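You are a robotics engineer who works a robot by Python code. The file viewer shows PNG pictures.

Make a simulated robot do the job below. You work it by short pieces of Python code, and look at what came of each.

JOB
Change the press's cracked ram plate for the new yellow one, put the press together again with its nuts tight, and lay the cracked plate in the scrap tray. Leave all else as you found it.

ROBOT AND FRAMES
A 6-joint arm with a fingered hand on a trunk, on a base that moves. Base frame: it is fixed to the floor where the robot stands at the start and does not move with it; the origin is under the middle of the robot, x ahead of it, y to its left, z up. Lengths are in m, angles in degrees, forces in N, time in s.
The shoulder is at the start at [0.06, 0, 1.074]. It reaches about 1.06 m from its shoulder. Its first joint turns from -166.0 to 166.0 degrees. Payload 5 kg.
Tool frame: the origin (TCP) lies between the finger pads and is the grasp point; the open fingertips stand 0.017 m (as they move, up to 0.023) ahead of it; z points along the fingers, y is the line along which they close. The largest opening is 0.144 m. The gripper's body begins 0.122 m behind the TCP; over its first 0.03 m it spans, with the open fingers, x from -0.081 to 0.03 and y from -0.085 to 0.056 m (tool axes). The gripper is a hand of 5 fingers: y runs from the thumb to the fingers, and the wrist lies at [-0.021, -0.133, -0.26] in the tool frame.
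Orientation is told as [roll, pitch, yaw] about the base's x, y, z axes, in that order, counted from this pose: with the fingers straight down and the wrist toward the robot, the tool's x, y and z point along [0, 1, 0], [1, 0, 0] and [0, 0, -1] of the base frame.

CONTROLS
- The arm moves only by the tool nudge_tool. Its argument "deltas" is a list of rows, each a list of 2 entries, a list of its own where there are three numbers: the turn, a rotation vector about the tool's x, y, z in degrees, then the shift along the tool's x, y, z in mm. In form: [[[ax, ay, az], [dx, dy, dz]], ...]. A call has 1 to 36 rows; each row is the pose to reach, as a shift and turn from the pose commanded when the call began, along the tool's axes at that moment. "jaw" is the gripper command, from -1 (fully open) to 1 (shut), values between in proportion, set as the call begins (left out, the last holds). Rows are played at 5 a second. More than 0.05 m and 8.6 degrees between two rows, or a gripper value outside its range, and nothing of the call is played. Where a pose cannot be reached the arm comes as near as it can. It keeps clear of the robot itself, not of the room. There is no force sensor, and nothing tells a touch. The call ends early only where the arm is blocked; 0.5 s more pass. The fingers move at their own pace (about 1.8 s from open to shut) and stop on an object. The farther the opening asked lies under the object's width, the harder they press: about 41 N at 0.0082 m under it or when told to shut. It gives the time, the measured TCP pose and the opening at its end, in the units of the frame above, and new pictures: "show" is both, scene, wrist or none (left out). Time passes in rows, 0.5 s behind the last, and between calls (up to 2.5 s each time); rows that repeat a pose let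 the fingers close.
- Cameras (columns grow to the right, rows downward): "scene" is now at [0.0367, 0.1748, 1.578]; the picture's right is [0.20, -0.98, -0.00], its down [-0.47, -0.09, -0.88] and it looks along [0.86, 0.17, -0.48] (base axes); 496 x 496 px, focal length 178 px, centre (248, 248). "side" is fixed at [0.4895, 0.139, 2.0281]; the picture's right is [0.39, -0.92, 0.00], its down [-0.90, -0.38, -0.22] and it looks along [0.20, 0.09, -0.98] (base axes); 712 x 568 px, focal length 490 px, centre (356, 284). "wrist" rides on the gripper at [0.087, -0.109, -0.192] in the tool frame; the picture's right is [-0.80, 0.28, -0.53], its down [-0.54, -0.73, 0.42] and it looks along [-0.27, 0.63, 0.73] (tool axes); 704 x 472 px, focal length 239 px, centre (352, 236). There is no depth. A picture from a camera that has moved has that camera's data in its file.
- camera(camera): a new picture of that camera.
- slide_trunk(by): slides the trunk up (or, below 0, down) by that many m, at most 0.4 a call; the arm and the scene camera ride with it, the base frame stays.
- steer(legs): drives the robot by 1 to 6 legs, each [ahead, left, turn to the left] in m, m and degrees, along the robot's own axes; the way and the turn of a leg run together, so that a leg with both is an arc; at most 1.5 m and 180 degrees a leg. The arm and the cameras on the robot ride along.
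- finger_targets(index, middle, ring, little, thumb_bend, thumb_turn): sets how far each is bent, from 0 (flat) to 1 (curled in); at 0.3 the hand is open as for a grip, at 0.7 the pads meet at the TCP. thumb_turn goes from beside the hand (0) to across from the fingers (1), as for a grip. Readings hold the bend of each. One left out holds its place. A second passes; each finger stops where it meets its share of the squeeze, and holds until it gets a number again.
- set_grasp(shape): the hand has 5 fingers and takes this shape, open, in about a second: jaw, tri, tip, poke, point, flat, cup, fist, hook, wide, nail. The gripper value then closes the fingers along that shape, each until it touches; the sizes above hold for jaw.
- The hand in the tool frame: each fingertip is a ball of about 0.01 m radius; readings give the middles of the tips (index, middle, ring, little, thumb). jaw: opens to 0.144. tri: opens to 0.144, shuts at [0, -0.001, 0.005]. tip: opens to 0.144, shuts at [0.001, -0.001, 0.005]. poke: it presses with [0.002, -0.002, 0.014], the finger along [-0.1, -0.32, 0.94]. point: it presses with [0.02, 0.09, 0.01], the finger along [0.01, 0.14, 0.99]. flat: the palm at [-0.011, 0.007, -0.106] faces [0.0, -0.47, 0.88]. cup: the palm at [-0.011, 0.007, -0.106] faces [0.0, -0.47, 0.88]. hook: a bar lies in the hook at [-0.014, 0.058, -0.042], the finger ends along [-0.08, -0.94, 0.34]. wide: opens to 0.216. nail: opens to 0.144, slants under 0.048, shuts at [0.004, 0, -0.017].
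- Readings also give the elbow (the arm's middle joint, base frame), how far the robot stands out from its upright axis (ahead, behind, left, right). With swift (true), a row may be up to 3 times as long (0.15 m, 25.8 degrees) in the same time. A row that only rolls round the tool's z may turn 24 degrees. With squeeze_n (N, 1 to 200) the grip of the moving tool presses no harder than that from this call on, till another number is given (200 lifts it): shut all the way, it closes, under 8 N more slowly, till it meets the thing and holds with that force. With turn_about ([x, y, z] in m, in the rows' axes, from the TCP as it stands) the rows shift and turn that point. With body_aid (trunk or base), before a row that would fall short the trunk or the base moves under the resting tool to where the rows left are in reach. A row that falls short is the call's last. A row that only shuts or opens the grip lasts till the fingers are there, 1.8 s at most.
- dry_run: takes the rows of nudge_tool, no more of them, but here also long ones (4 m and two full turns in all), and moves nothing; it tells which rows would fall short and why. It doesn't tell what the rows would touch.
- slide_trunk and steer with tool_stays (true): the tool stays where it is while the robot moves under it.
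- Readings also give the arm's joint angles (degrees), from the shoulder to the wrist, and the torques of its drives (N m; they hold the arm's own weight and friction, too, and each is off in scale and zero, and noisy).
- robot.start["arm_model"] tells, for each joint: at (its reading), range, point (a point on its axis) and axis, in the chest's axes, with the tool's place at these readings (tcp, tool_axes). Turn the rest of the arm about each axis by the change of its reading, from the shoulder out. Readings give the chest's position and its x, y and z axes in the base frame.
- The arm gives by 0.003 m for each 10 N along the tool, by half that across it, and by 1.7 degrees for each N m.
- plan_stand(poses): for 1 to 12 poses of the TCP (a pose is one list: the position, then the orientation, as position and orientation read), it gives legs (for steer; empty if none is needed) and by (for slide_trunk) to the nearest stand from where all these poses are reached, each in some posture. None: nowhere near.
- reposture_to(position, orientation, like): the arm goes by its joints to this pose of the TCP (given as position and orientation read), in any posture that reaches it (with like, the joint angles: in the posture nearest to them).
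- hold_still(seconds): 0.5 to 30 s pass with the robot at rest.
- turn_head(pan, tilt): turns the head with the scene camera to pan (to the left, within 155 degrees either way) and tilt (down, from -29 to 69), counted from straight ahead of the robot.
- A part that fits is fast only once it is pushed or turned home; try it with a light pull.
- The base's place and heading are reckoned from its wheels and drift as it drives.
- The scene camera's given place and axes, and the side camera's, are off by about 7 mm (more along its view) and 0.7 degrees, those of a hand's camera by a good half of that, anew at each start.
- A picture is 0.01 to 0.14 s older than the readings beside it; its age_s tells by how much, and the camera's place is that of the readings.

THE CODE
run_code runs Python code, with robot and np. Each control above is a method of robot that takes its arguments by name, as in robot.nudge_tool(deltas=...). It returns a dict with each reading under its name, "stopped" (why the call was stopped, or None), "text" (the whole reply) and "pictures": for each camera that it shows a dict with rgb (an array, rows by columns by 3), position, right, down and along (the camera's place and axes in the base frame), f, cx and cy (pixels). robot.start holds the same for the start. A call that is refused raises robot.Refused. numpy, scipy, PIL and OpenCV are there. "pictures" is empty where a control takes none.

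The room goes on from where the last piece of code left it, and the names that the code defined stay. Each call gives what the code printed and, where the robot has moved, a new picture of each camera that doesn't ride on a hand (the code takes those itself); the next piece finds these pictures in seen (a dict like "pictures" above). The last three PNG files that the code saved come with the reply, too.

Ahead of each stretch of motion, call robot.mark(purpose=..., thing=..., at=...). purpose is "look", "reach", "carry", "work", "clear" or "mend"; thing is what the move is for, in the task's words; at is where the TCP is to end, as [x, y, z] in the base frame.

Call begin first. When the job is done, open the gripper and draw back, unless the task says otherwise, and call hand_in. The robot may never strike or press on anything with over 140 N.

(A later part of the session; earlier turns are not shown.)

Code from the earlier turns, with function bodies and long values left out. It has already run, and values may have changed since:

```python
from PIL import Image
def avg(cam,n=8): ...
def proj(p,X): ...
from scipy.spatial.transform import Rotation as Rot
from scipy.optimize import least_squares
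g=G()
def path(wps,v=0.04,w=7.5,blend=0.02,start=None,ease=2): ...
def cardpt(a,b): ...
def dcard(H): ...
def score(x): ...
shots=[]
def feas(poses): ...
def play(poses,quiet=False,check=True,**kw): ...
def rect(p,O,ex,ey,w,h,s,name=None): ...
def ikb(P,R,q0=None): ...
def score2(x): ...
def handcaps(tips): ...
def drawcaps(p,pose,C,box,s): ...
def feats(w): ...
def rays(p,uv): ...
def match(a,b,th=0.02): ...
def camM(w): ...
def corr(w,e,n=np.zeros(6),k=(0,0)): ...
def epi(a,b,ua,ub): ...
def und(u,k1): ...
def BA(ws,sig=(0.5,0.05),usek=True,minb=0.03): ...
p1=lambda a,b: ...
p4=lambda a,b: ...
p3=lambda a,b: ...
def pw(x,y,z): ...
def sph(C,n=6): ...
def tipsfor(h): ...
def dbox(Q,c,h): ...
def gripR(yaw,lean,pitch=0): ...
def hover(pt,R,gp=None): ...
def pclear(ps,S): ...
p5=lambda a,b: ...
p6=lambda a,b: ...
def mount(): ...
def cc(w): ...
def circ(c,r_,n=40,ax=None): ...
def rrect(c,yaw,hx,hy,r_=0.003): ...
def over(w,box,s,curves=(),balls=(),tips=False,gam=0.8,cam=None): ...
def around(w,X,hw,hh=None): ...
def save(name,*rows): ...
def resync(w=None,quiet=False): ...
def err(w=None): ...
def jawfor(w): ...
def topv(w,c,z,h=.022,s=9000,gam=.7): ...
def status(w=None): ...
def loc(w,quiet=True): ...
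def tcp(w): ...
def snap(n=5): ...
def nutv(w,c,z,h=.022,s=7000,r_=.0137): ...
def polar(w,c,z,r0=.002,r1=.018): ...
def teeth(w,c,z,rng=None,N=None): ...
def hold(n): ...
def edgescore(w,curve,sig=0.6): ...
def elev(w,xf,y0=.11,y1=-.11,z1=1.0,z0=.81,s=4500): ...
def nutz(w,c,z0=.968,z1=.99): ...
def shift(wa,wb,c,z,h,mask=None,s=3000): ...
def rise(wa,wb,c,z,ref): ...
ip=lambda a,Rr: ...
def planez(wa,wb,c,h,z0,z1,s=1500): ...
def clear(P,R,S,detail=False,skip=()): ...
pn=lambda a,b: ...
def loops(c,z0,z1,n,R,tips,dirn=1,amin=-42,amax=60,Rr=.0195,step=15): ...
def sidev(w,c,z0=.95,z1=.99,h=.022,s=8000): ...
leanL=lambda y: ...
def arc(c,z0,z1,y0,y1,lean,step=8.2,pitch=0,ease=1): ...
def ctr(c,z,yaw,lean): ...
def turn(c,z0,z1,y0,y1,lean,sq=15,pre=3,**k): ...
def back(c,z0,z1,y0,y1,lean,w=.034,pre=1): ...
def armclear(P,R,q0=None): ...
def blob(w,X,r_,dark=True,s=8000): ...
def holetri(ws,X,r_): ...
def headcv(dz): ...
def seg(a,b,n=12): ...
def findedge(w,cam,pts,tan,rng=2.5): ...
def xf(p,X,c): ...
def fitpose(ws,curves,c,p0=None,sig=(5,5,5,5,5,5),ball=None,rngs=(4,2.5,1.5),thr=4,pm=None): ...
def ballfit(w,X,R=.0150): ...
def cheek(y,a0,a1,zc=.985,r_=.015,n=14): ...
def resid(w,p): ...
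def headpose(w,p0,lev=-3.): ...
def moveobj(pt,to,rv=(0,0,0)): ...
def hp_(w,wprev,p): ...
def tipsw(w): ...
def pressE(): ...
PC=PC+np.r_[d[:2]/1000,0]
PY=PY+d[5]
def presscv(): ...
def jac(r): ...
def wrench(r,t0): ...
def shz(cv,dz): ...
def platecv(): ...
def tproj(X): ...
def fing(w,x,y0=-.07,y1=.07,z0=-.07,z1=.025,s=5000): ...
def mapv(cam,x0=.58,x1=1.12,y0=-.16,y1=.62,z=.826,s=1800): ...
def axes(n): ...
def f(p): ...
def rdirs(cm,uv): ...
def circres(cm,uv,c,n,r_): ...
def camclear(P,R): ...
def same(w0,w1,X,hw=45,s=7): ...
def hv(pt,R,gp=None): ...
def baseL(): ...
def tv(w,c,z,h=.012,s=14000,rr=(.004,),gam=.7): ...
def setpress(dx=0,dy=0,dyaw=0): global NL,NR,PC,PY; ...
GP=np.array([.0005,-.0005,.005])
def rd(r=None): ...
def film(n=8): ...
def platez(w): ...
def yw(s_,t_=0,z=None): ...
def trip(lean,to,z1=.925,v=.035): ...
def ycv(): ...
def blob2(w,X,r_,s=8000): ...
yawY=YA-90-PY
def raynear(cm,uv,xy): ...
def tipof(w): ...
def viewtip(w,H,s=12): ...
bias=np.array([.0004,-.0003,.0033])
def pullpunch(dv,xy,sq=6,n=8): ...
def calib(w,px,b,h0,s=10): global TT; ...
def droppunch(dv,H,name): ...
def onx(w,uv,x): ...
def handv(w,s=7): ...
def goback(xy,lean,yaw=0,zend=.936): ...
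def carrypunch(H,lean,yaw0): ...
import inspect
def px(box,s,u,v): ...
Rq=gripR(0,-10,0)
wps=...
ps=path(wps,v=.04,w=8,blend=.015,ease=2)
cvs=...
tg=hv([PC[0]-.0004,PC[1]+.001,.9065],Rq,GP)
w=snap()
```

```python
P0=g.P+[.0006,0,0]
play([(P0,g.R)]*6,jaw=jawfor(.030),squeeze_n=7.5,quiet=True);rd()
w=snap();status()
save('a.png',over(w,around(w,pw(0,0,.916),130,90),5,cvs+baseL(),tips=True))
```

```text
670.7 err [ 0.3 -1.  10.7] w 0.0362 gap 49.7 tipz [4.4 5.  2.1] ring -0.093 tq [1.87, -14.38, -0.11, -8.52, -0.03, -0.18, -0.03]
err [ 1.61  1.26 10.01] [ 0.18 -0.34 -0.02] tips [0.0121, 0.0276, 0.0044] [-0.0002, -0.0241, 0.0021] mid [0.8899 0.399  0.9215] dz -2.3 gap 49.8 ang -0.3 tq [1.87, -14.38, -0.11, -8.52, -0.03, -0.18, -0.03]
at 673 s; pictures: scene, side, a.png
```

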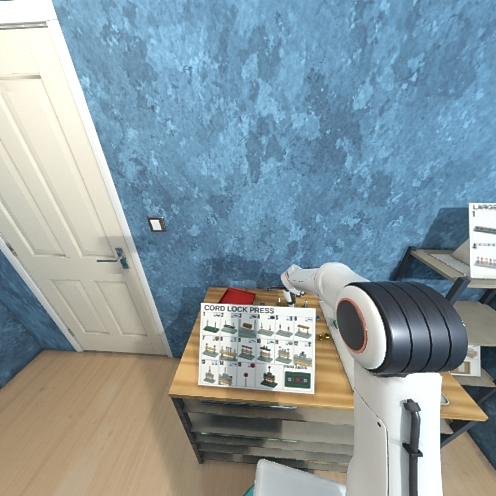

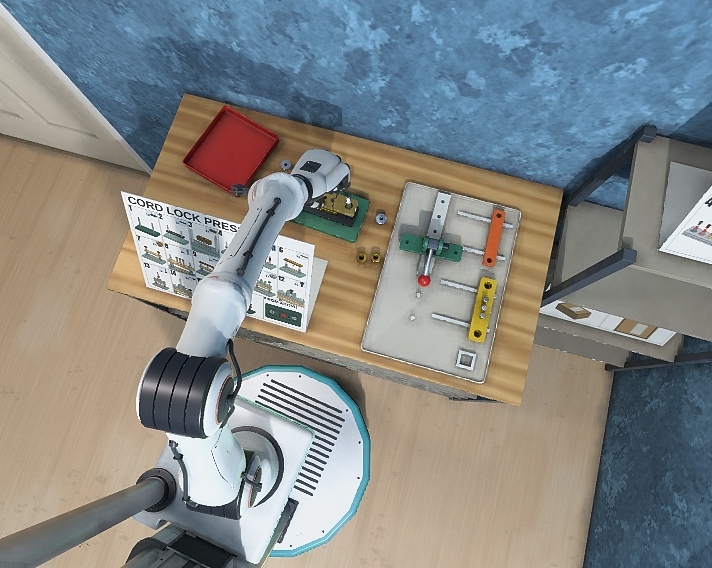

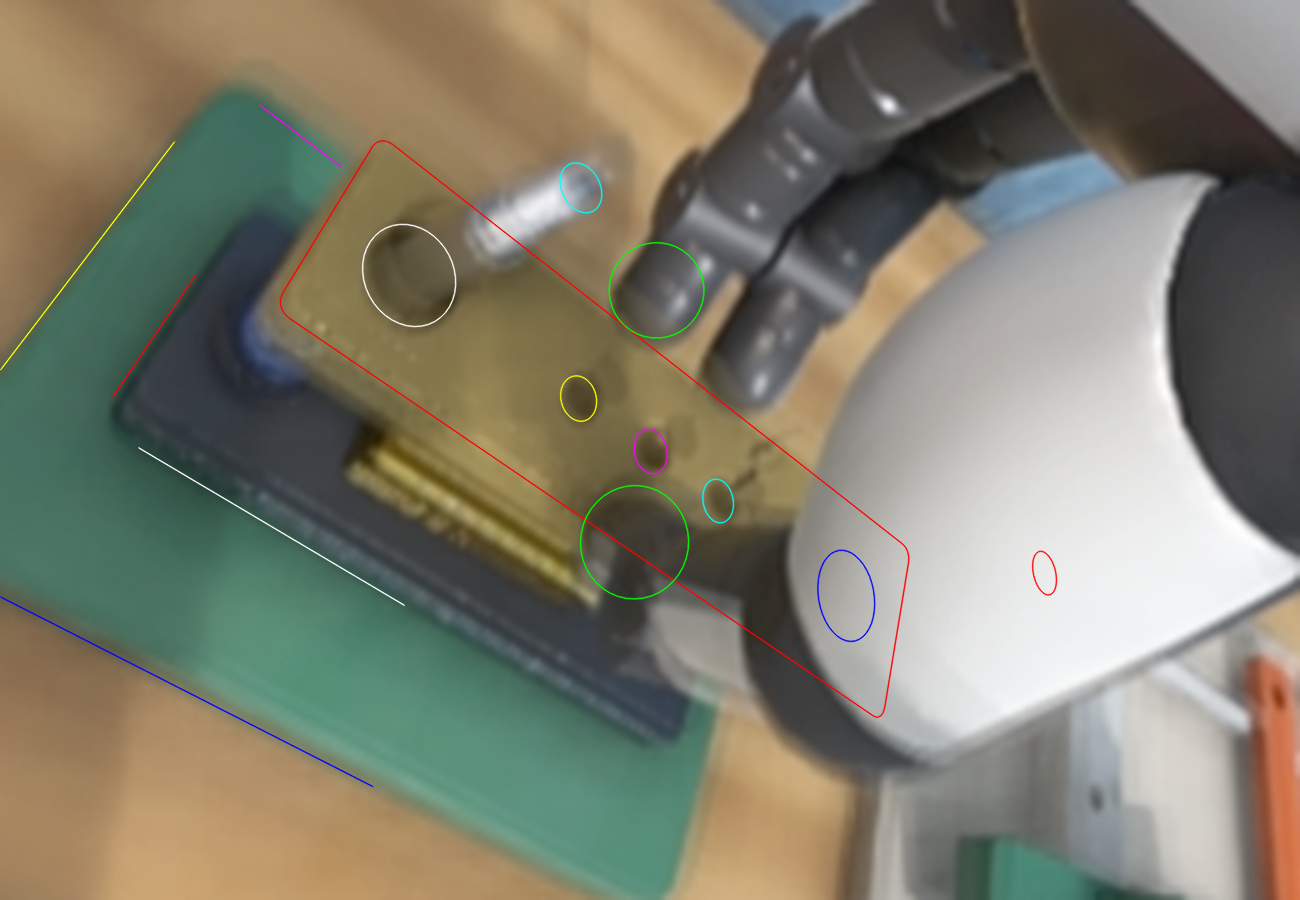

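```python
robot.mark(purpose='mend',thing='cracked ram plate',at=[.886,.397,.911])
F=[]
for i in range(7):
    r=robot.camera(camera='wrist');p=r['pictures']['wrist'];F.append((r,p))
    print({k:r[k] for k in r if k in('clock','position','width','joint torques')},np.round(p['position'],4),p.get('age_s'))
play([(g.P,g.R)]*3,jaw=jawfor(.047),quiet=True);rd()
box=around(shots[-1],pw(0,0.02,.916),80,60)
save('a.png',[np.array(Image.fromarray(p['rgb']).crop(box).resize((400,300),Image.LANCZOS)) for r,p in F[:4]],[np.array(Image.fromarray(p['rgb']).crop(box).resize((400,300),Image.LANCZOS)) for r,p in F[4:]])
print(r.keys())
```

```text
{} [0.7702 0.5128 1.1005] 0.051
{} [0.7701 0.5128 1.0966] 0.032
{} [0.7698 0.513  1.0986] 0.04
{} [0.7697 0.5132 1.0987] 0.041
{} [0.7697 0.5132 1.0987] 0.041
{} [0.7697 0.5132 1.0987] 0.041
{} [0.7697 0.5132 1.0987] 0.041
675.3 err [-0.8 -2.  -1.1] w 0.0476 gap 67.2 tipz [6.5 5.1 4.3] ring -0.0779 tq [0.76, -33.21, -0.6, -23.2, -0.52, -1.58, 0.1]
dict_keys(['stopped', 'text', 'taken', 'pictures'])
at 675 s; pictures: scene, side, a.png
```

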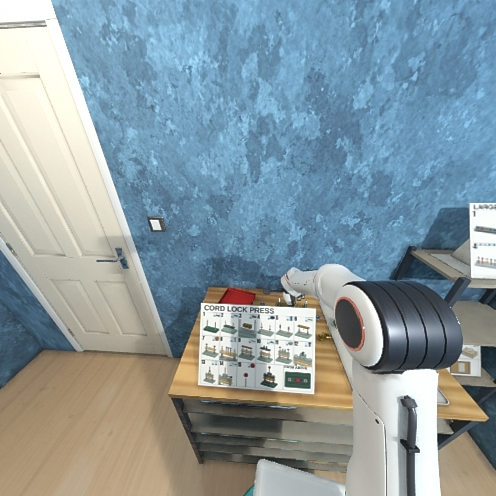

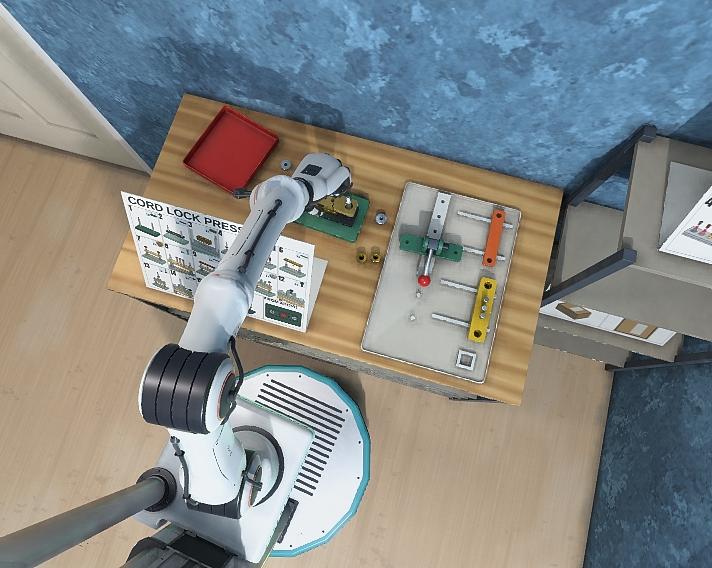

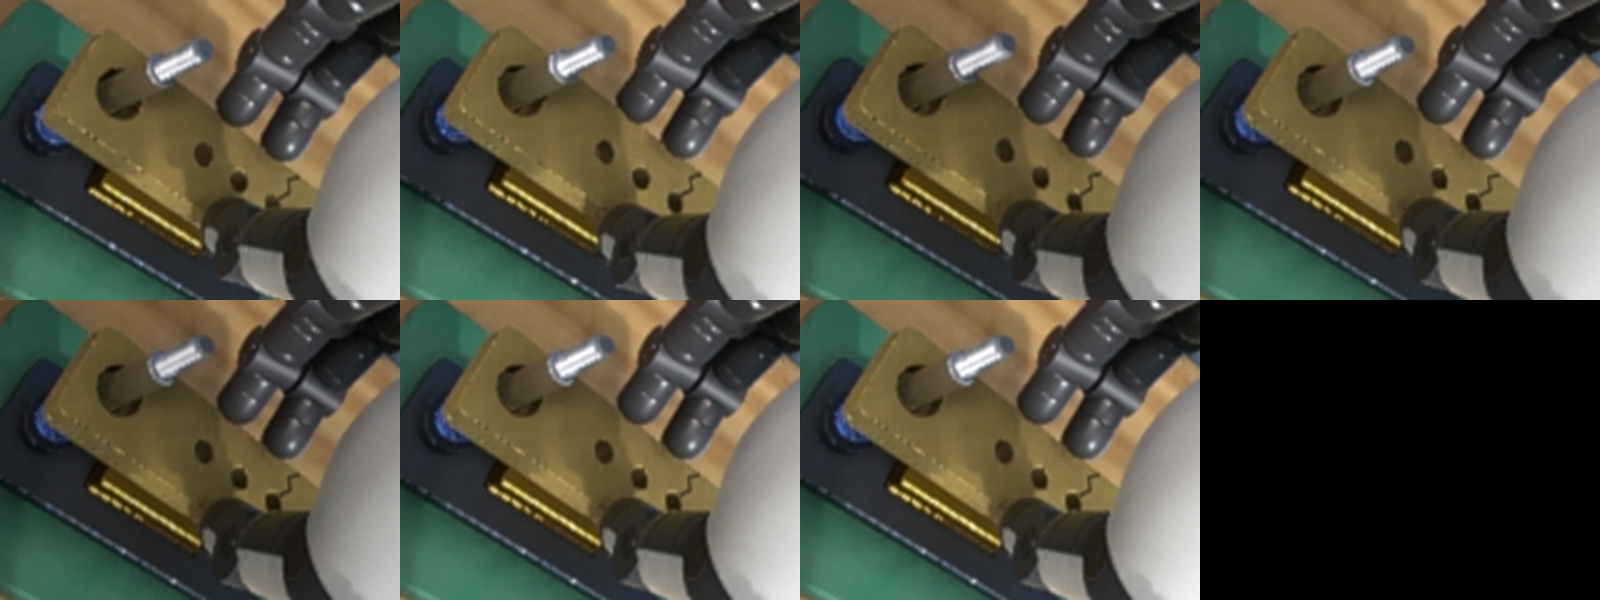

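```python
w=snap();status()
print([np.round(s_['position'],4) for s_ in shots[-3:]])
src=inspect.getsource
try: print(src(platez))
except Exception as e: print(e)
def plcv(z=.916): return [rrect(pw(0,0,z),PY,.020,.080)]+[circ(pw(0,s_,z),.0044) for s_ in(-.02,0,.02)]+[circ(pw(0,.062,z),.0095)]
def plE(z=.916): return [seg(pw(.02,.075,z),pw(.02,.03,z)),seg(pw(-.02,.075,z),pw(-.02,.01,z)),seg(pw(-.017,.08,z),pw(.017,.08,z)),seg(pw(-.02,.075,z-.014),pw(-.02,.02,z-.014))]+[circ(pw(0,s_,z),.0043,16) for s_ in(0,.02)]
pF=dict(F[-1][1]);pF['pose']=None;pF['r']=shots[-2]['r'];loc(pF)
for w_ in (shots[-3],pF,w):
    print(*[np.round(x,2) for x in fitpose([w_],plE(),pw(0,0,.916),sig=(4,4,4,2,2,2))])
save('a.png',[over(w_,around(w_,pw(0,0.03,.916),70,55),5,cvs+baseL()) for w_ in (pF,w)])
```

```text
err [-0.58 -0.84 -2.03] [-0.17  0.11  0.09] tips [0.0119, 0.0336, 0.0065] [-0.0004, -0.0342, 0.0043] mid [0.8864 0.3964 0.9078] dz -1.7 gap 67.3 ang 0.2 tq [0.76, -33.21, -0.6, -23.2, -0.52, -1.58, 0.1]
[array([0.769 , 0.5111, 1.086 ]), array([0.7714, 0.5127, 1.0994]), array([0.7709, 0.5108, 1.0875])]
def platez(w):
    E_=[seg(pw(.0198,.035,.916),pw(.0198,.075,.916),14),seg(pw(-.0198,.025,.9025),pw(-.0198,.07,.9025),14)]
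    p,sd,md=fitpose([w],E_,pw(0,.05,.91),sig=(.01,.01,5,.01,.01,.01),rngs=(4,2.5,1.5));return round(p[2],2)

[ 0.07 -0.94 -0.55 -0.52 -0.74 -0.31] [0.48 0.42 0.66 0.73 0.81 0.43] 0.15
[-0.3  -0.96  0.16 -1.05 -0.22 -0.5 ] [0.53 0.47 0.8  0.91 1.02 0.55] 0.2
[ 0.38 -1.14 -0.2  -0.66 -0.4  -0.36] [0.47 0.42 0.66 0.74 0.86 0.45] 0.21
at 675 s; pictures: a.png
```

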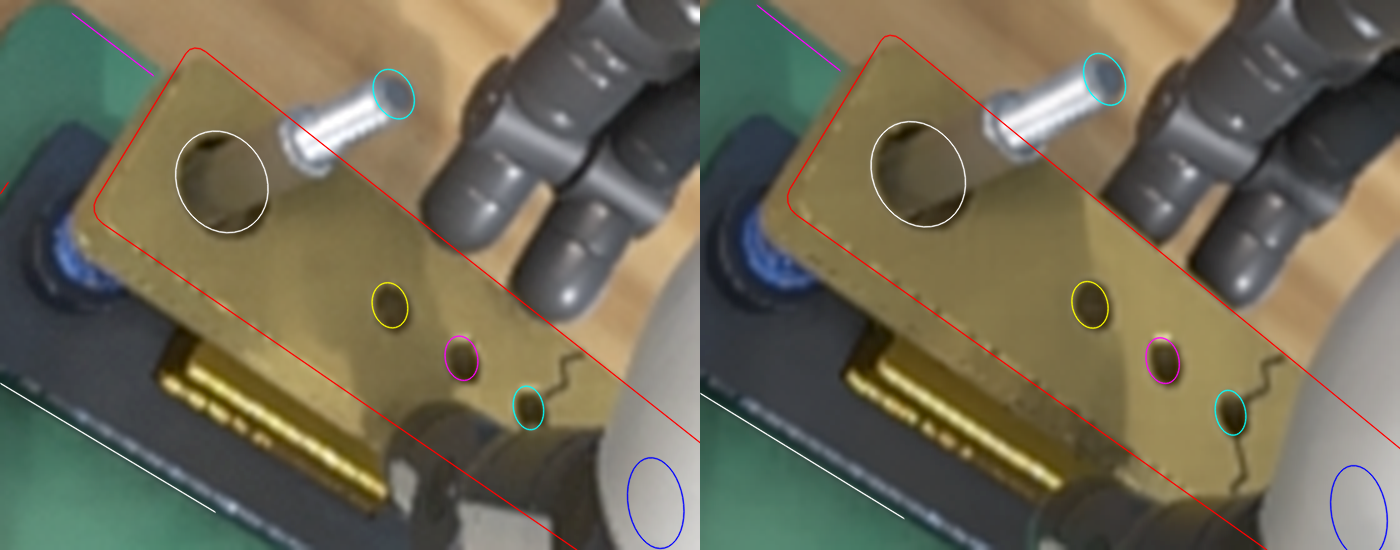

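```python
robot.mark(purpose='reach',thing='cracked ram plate',at=[.886,.402,.904])
Rq=gripR(0,-9,0)
tg=hv(pw(.0002,.006,.9005),Rq,GP)
print(armclear(*tg)[0],camclear(*tg))
play(path([tg],v=.005,ease=1),quiet=True);rd()
w=snap();status()
save('a.png',over(w,around(w,pw(0,0,.916),130,90),5,cvs+baseL(),tips=True))
```

```text
0.036 0.071
676.3 err [-2.2 -0.4 -1.8] w 0.0476 gap 68.3 tipz [6.5 5.1 4.8] ring -0.0779 tq [1.25, -32.58, -0.39, -23.35, -0.34, -1.46, -0.14]
err [-1.07 -0.22 -2.55] [-0.01 -0.06  0.14] tips [0.0119, 0.0336, 0.0065] [-0.0003, -0.0353, 0.0048] mid [0.885  0.402  0.9011] dz -1.0 gap 68.4 ang 0.3 tq [1.25, -32.58, -0.39, -23.35, -0.34, -1.46, -0.14]
at 676 s; pictures: scene, side, a.png
```

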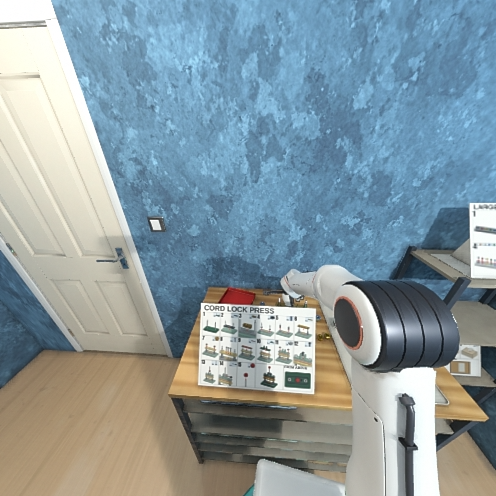

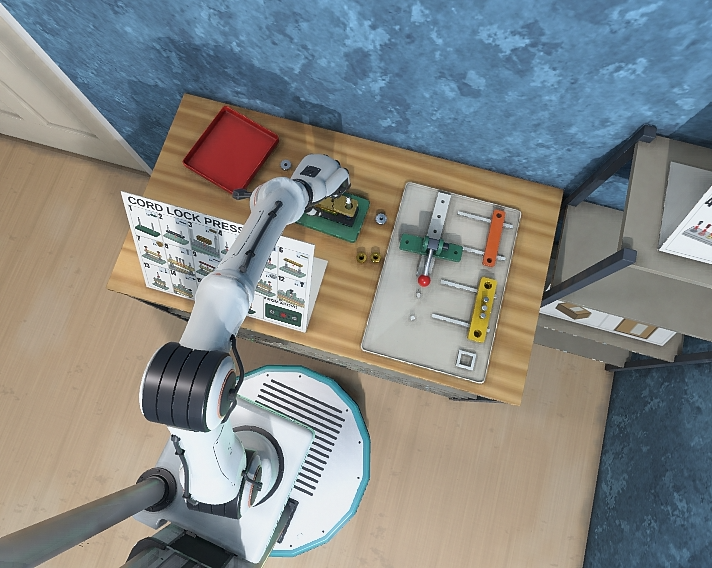

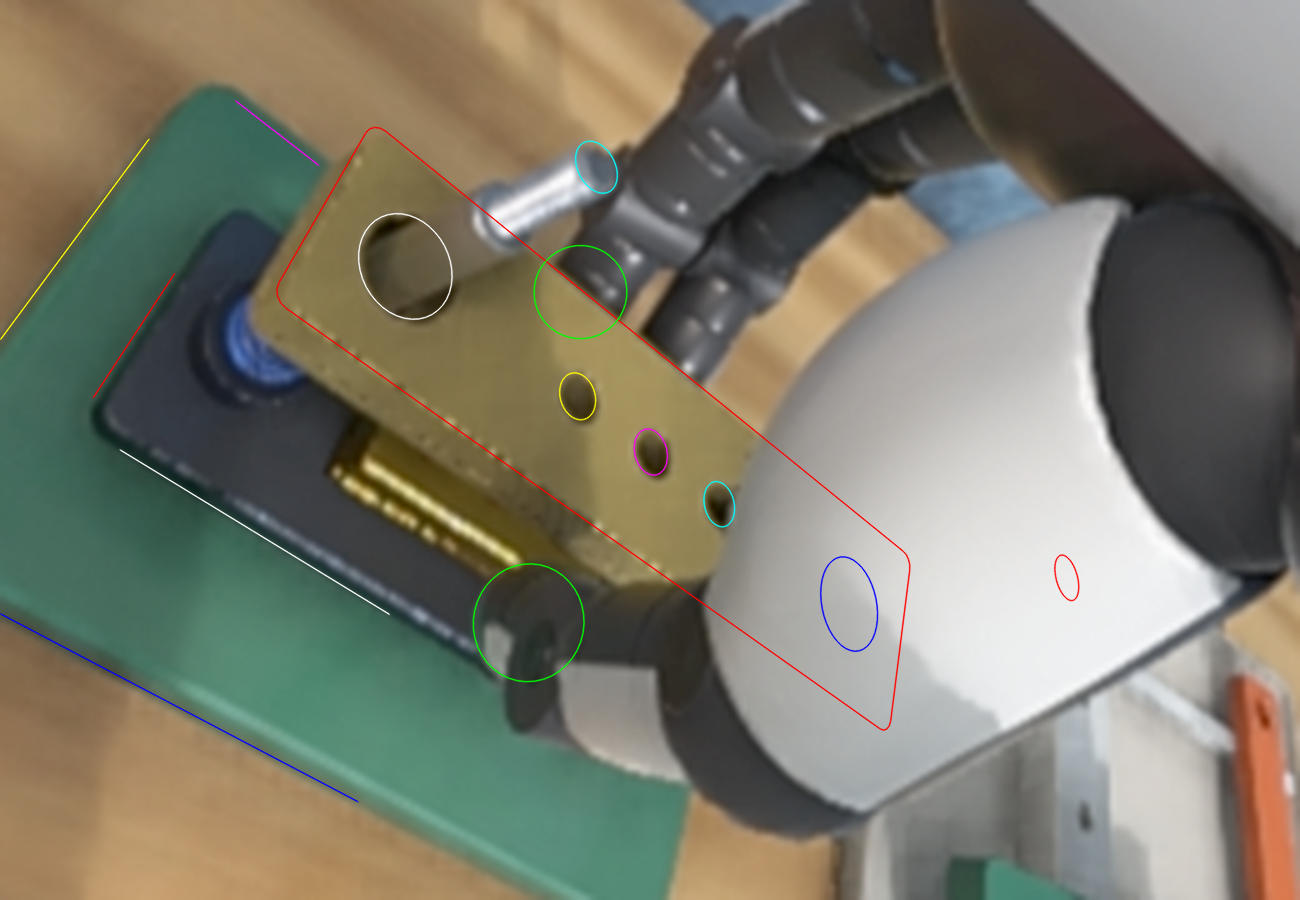

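```python
P0=g.P+[.001,0,0]
play([(P0+[0,0,-d*.001],g.R) for d in (1.5,3,4,5,6,7,8,8,8)],jaw=jawfor(.024),squeeze_n=35,quiet=True);rd()
F=film(6)
w=snap(2);status();print(fitpose([w],plE(),pw(0,0,.916),sig=(4,4,4,2,2,2))[0].round(2))
save('a.png',over(w,around(w,pw(0,0,.916),130,90),5,cvs+baseL(),tips=True))
```

```text
678.6 err [-0.1 -1.  -1.6] w 0.0253 gap 49.7 tipz [6.3 4.6 4.7] ring -0.0791 tq [0.91, -34.74, -1.03, -23.81, -0.43, -1.43, 0.01]
film z [1074.1, 1074.1, 1074.1, 1074.1, 1074.1, 1074.1]
err [ 0.36  0.08 -3.16] [-0.01 -0.11  0.09] tips [0.0127, 0.0222, 0.0063] [0.0006, -0.027, 0.0047] mid [0.8863 0.4031 0.8925] dz -0.7 gap 49.7 ang 0.2 tq [0.91, -34.74, -1.03, -23.81, -0.43, -1.43, 0.01]
[-0.37  0.05  1.04  0.48 -5.   -0.27]
at 679 s; pictures: scene, side, a.png
```

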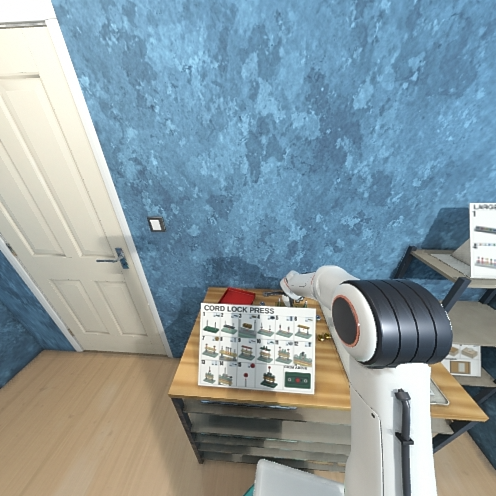

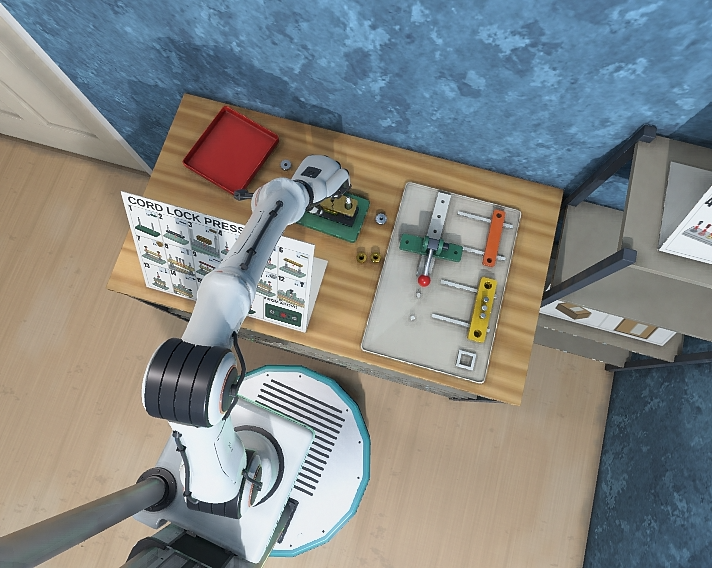

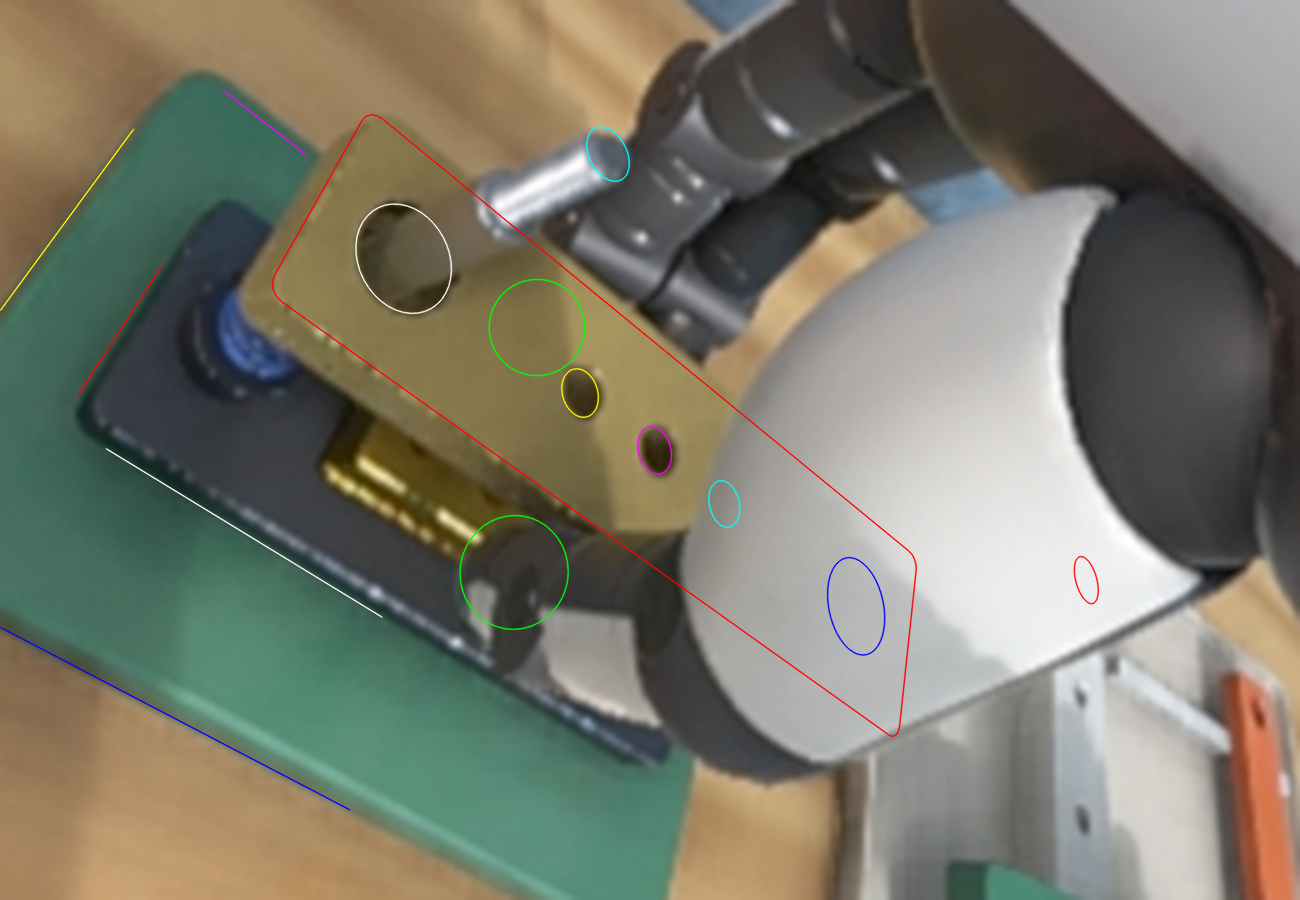

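```python
robot.mark(purpose='carry',thing='cracked ram plate',at=[.787,.018,.845])
P0=g.P.copy()
play([(P0+[0,0,d*.001],g.R) for d in (.5,1.5,3,5,7.5,10,13,15)],jaw=jawfor(.018),squeeze_n=20,quiet=True);rd()
F=film(3)
w=snap(3);status();pp=fitpose([w],plE(),pw(0,0,.916),p0=[0,0,16,0,-5,0],sig=(4,4,4,3,4,2),rngs=(6,4,2.5,1.5))[0];print(pp.round(2))
save('a.png',over(w,around(w,pw(0,0,.926),130,90),5,[xf(pp,c_,pw(0,0,.916)) for c_ in plcv()]+baseL(),tips=True))
```

```text
680.9 err [-4.5 -1.8 -5.7] w 0.0204 gap 39.2 tipz [5.3 4.  4.1] ring -0.0931 tq [2.64, -39.68, -0.28, -33.17, -0.89, -3.35, 0.15]
film z [1085.9, 1085.9, 1085.9]
err [-3.5  -0.39 -6.84] [-0.05  0.29 -0.15] tips [0.0118, 0.0165, 0.0053] [-0.0001, -0.0222, 0.0041] mid [0.882  0.4019 0.9047] dz -0.7 gap 39.2 ang -0.3 tq [2.64, -39.68, -0.28, -33.17, -0.89, -3.35, 0.15]
[ -6.44   2.2   20.22   1.72 -14.31  -3.03]
at 681 s; pictures: scene, side, a.png
```

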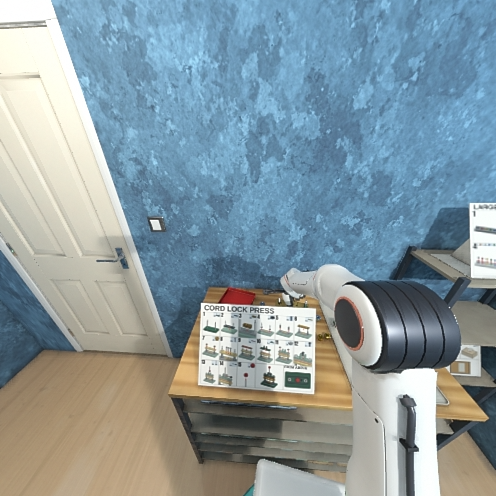

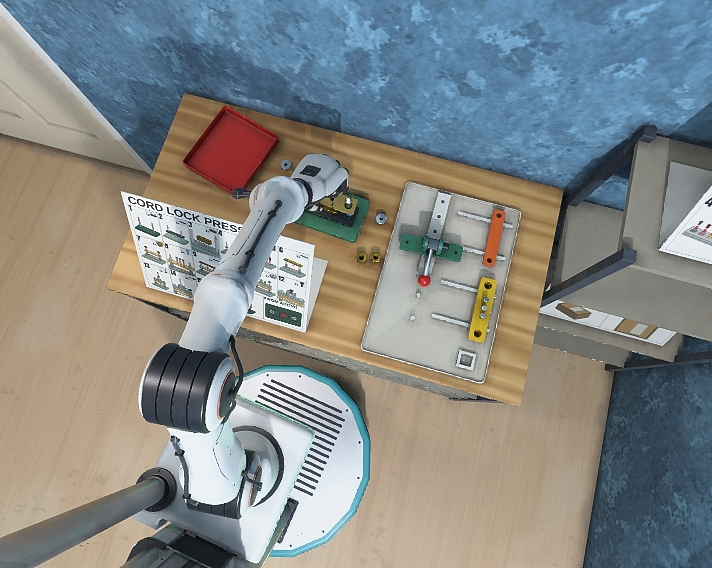

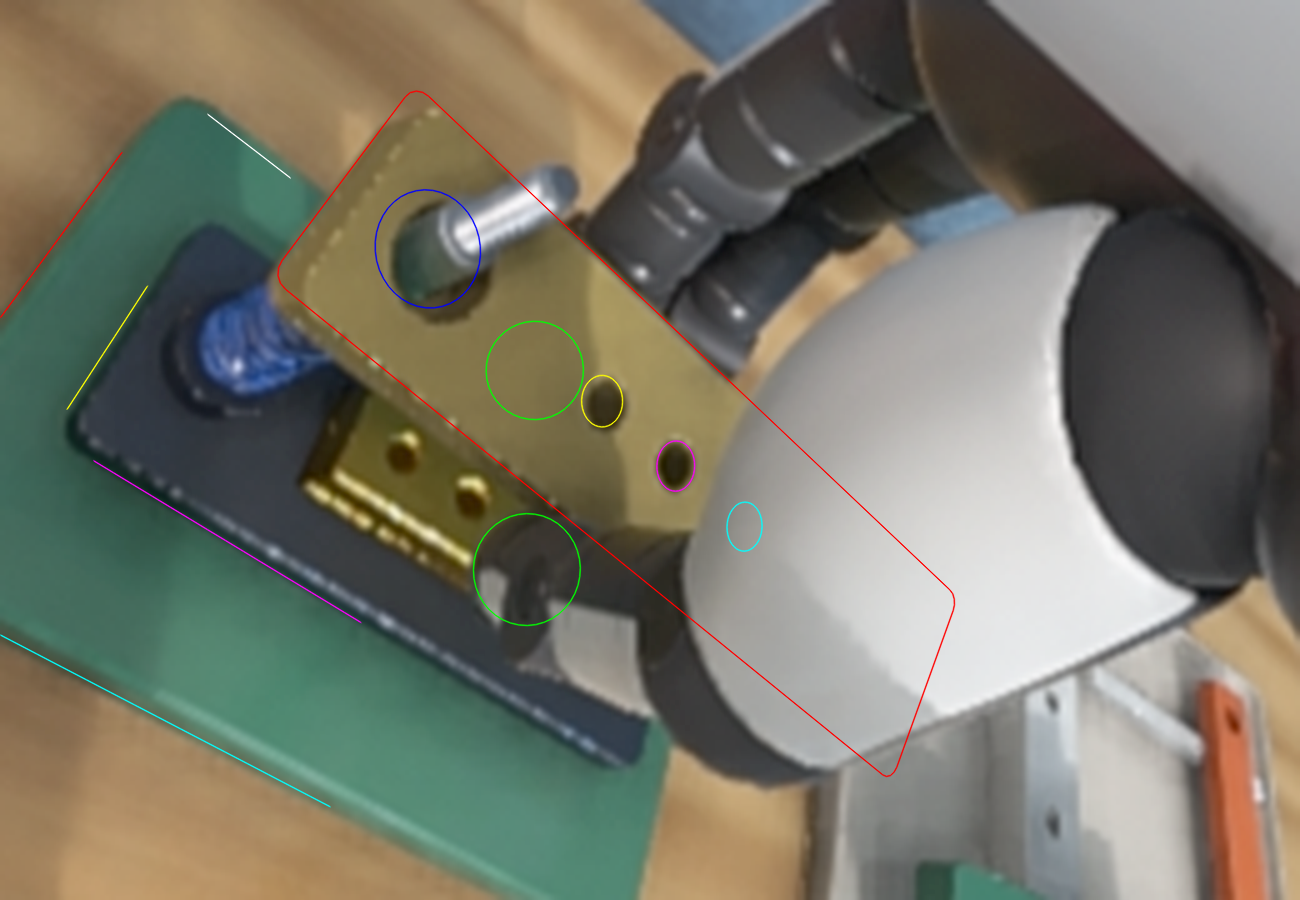

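```python
box=around(w,pw(0,0,.926),130,90);c=cc(w);C0=pw(0,0,.916)
pts=[(pw(0,.062,.916),(442,263)),(pw(0,.02,.916),(602,402)),(pw(0,0,.916),(675,466))]
lines=[((pw(-.02,.08,.916),pw(.02,.08,.916)),[(312,266),(395,152)]),((pw(-.02,.08,.916),pw(-.02,0,.916)),[(335,333),(452,423),(552,501)]),((pw(.02,.08,.916),pw(.02,0,.916)),[(470,135),(600,255),(735,385)]),((pw(-.02,.08,.902),pw(.02,.08,.902)),[(290,250),(375,140)])]
def fitpl(c,box,s,pts,lines,C0,p0,sig=(20,20,20,20,20,20)):
    def f(p):
        r=[]
        for X,uv in pts: r+=list(proj(c,xf(p,X[None],C0)[0])-np.array(px(box,s,*uv)))
        for (A,B),uvs in lines:
            a,b=proj(c,xf(p,np.array([A,B]),C0));n=np.array([-(b-a)[1],(b-a)[0]]);n/=np.linalg.norm(n)
            r+=[(np.array(px(box,s,*uv))-a)@n for uv in uvs]
        return np.r_[np.array(r)/.5,(p-p0)/np.array(sig)]
    s_=least_squares(f,np.array(p0,float));print('res',(s_.fun[:-6]*.5).round(1));print('sd',np.sqrt(np.diag(np.linalg.inv(s_.jac.T@s_.jac))).round(1));return s_.x
pp=fitpl(c,box,5,pts,lines,C0,[0,0,16,0,-10,0]);print(pp.round(2))
pp=fitpose([w],plE()+[circ(pw(0,.062,.916),.0093,24)],C0,p0=pp,sig=(2,2,2,2,2,2),rngs=(1.5,1.))[0];print(pp.round(2))
for s_ in(.062,-.062): print('hole top/bot',((xf(pp,np.array([pw(0,s_,.916),pw(0,s_,.902)]),C0)-pw(0,s_,0))*1000).round(1))
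save('a.png',over(w,box,5,[xf(pp,c_,C0) for c_ in plcv()]+baseL(),tips=True))
```

```text
res [ 0.1 -0.1  0.7  0.3 -0.2 -0.6  0.3 -0.2  0.2 -0.2 -0.3 -0.1 -0.4  0.1 -0.   0.1]
sd [0.7 0.5 1.  0.9 2.  0.5]
[ -0.71  -3.19  12.8    4.03 -20.87  -1.53]
[ -2.4   -1.95  14.68   4.97 -18.    -0.95]
hole top/bot [[ -2.1  -2.1 935. ]
 [  2.3  -0.9 921.8]]
hole top/bot [[ -2.7  -1.8 926.3]
 [  1.6  -0.7 913. ]]
at 681 s; pictures: a.png
```

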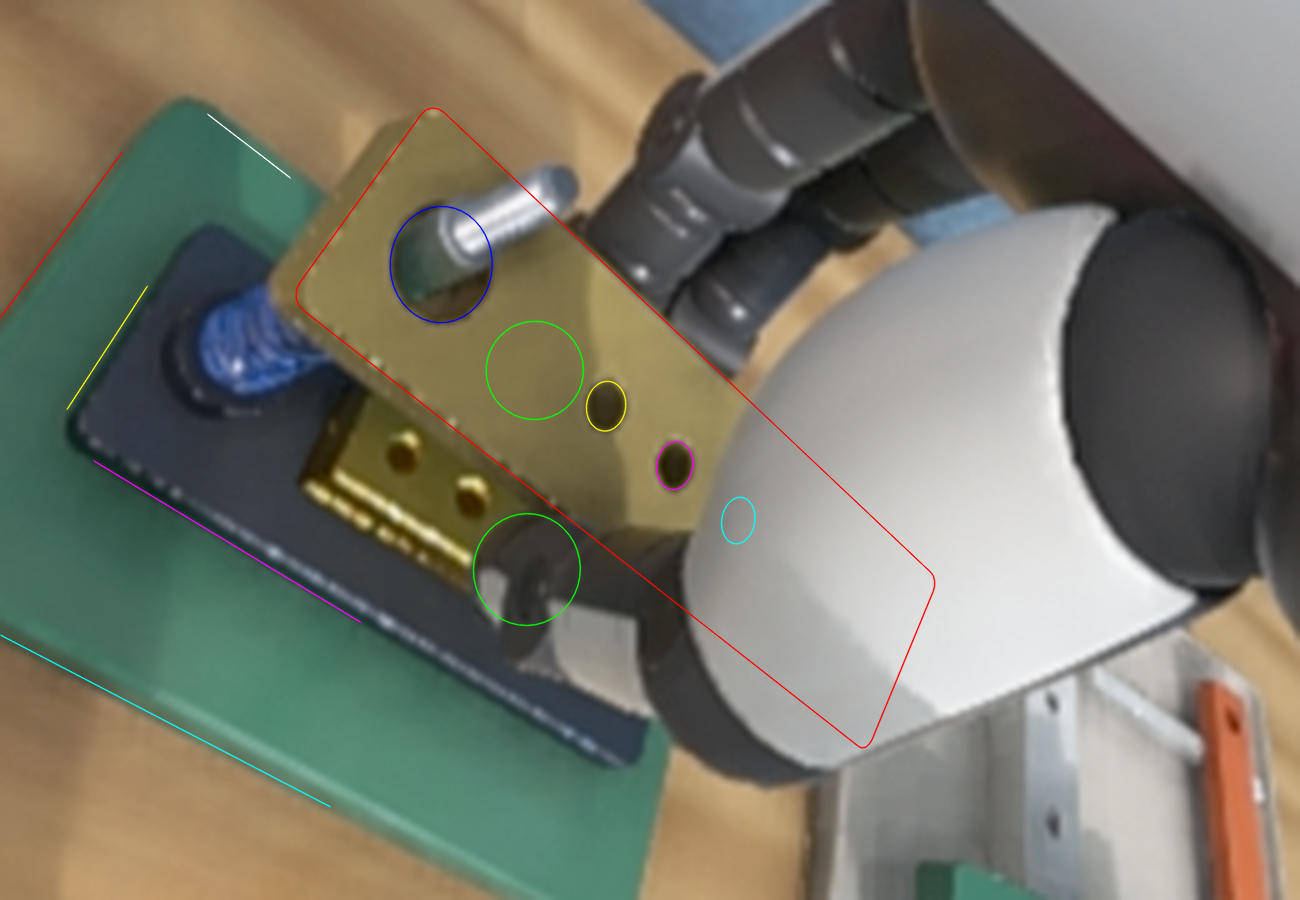

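```python
Cc=xf(pp,pw(0,0,.909)[None],C0)[0];print(Cc)
Pt,Rt=tcp(w)
# plate pose in tool frame
Rpl=Rot.from_rotvec(np.radians(pp[3:])).as_matrix()
ps=[]
tgt=pw(.0015,0,Cc[2]+.016)
for f,h in((.2,.05),(.5,.15),(.8,.35),(1,.6),(1,.85),(1,1)):
    to=Cc+(tgt-Cc)*np.array([f,f,h]);Q=Rot.from_rotvec(np.radians(np.array([-3.5,14,.8])*f)).as_matrix()
    ps.append((to+Q@(Pt-Cc)+(g.P-Pt),Q@g.R))
print([armclear(*p)[0] for p in ps],[camclear(*p) for p in ps])
play(ps,quiet=True);rd()
w=snap(3);status()
def carried(w0,p0,w1,C0):
    Pa,Ra=tcp(w0);Pb,Rb=tcp(w1);Q=Rb@Ra.T
    return np.r_[(Pb+Q@(C0+p0[:3]/1000-Pa)-C0)*1000,np.degrees(Rot.from_matrix(Q@Rot.from_rotvec(np.radians(p0[3:])).as_matrix()).as_rotvec())]
p1=carried(shots[-2],pp,w,C0);print(p1.round(2))
pp2=fitpose([w],plE()+[circ(pw(0,.062,.916),.0093,24)],C0,p0=p1,sig=(2,2,2,2,2,2),rngs=(2.5,1.5,1.))[0];print(pp2.round(2))
save('a.png',over(w,around(w,pw(0,0,.94),130,90),5,[xf(pp2,c_,C0) for c_ in plcv()]+baseL(),tips=True))
```

```text
[0.8861 0.3959 0.924 ]
[0.055, 0.074, 0.092, 0.104, 0.107, 0.109] [0.08, 0.094, 0.108, 0.118, 0.119, 0.12]
682.6 err [-5.7 -0.9 -7. ] w 0.0199 gap 36.5 tipz [3.5 3.9 4.6] ring -0.0931 tq [0.67, -41.36, -0.37, -32.67, -0.91, -3.4, 0.04]
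err [-4.75 -0.75 -7.42] [ 0.24  0.3  -0.22] tips [0.012, 0.0162, 0.0035] [-0.0011, -0.0211, 0.0046] mid [0.8778 0.401  0.9218] dz -8.3 gap 36.5 ang 1.0 tq [0.67, -41.36, -0.37, -32.67, -0.91, -3.4, 0.04]
[-0.24 -0.59 30.41  1.81 -3.98 -0.28]
[-1.58  0.84 35.94  1.74 -5.81 -1.68]
at 683 s; pictures: scene, side, a.png
```

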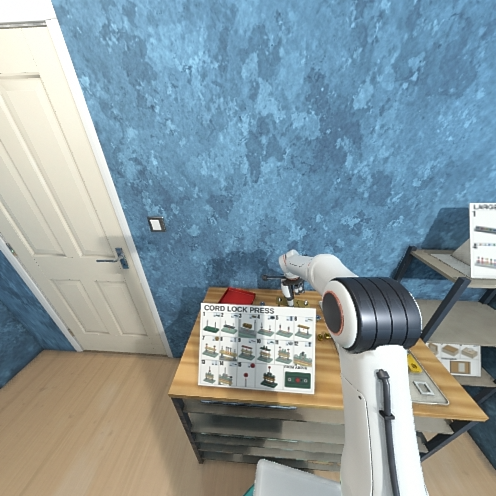

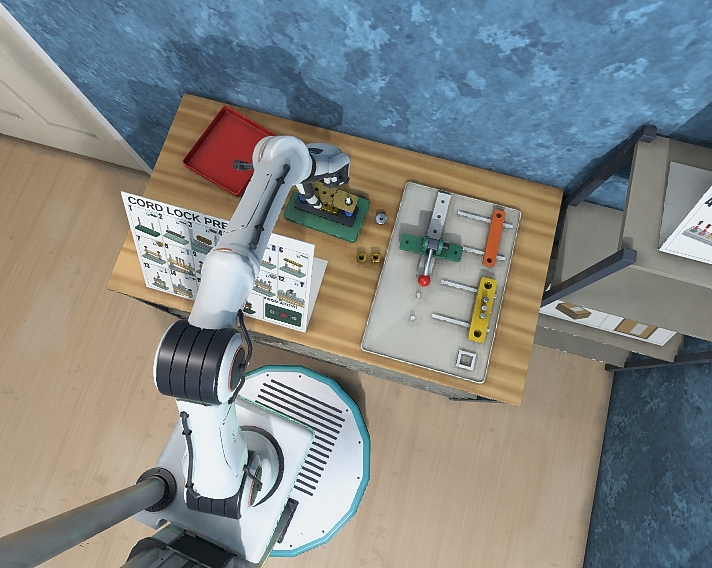

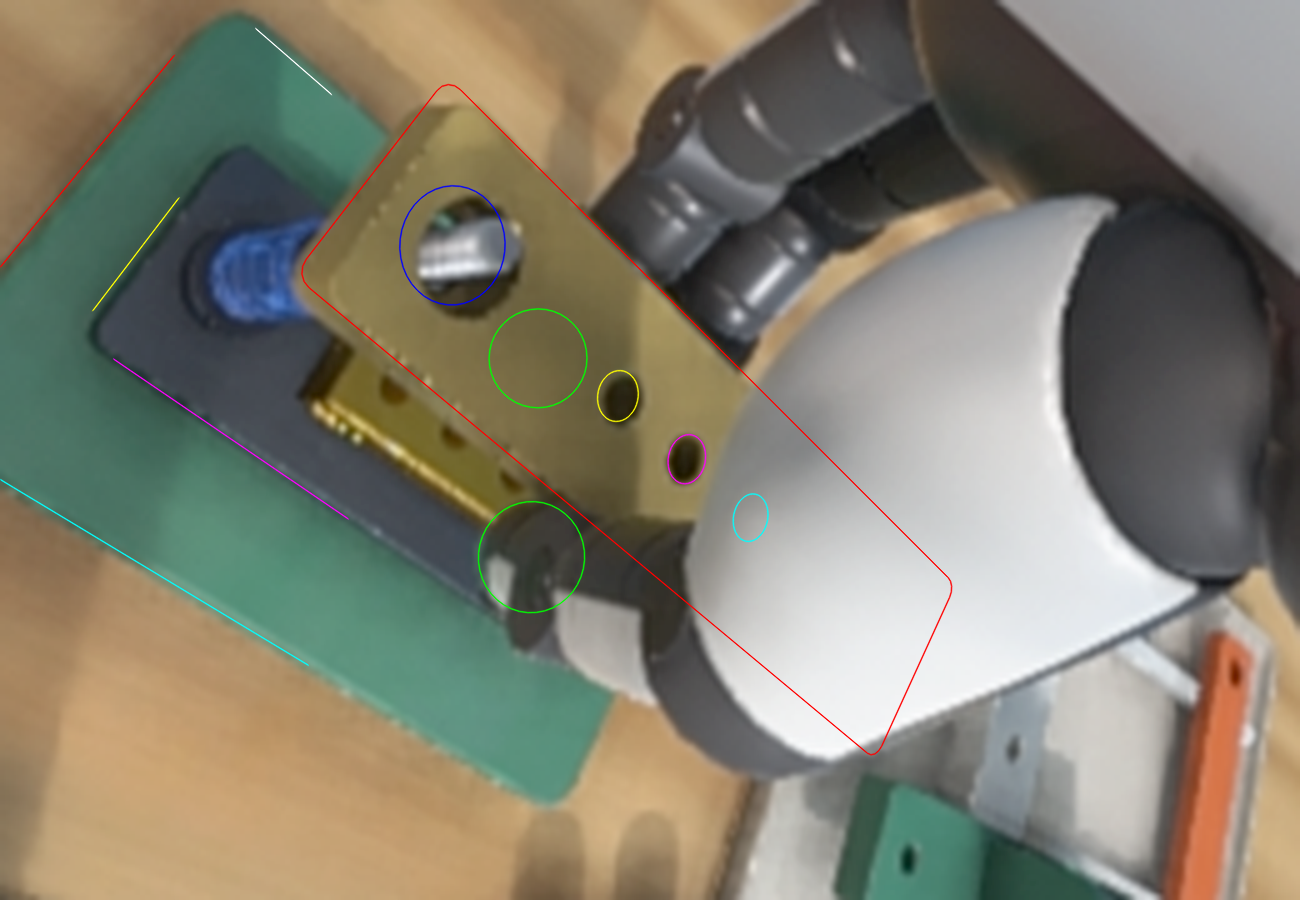

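```python
box=around(w,pw(0,0,.94),130,90);c=cc(w)
save('a.png',over(w,around(w,pw(0,0.04,.945),60,50),10,[],gam=.7))
pts=[(pw(0,.062,.916),(468,259)),(pw(0,.02,.916),(622,398)),(pw(0,0,.916),(685,460))]
lines=[((pw(-.02,.08,.916),pw(.02,.08,.916)),[(380,210),(415,165)]),((pw(-.02,.08,.916),pw(-.02,0,.916)),[(385,350),(428,380),(460,413)]),((pw(.02,.08,.916),pw(.02,0,.916)),[(500,135),(590,215),(740,368)]),((pw(-.02,.08,.902),pw(.02,.08,.902)),[(320,240),(400,135)])]
pp2=fitpl(c,box,5,pts,lines,C0,p1);print(pp2.round(2))
for s_ in(.062,-.062): print('hole top/bot',((xf(pp2,np.array([pw(0,s_,.916),pw(0,s_,.902)]),C0)-pw(0,s_,0))*1000).round(1))
print(wrench(g.r,np.array([.7,-33.5,-.5,-23.5,-.4,-1.4,0])).round(2))
save('b.png',over(w,box,5,[xf(pp2,c_,C0) for c_ in plcv()]+baseL(),tips=True))
sd=avg('side',4);save('c.png',over(sd,around(sd,pw(0,0,.93),60,45),8,[xf(pp2,c_,C0) for c_ in plcv()]))
```

```text
res [ 0.1  0.2  0.1  0.2  0.4 -0.5  0.1  0.   0.2 -0.6  0.5  0.5 -0.8 -0.2  0.5 -0.2]
sd [0.6 0.7 1.1 0.9 2.6 0.4]
[  2.46  -5.59  27.58   3.64 -11.23  -0.79]
hole top/bot [[  3.   -5.6 946.9]
 [  5.7  -4.8 933.2]]
hole top/bot [[  1.9  -5.5 940.3]
 [  4.7  -4.7 926.6]]
[-10.47  -1.81 -12.77   0.05  -1.49   0.05]
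at 683 s; pictures: a.png, b.png, c.png
```

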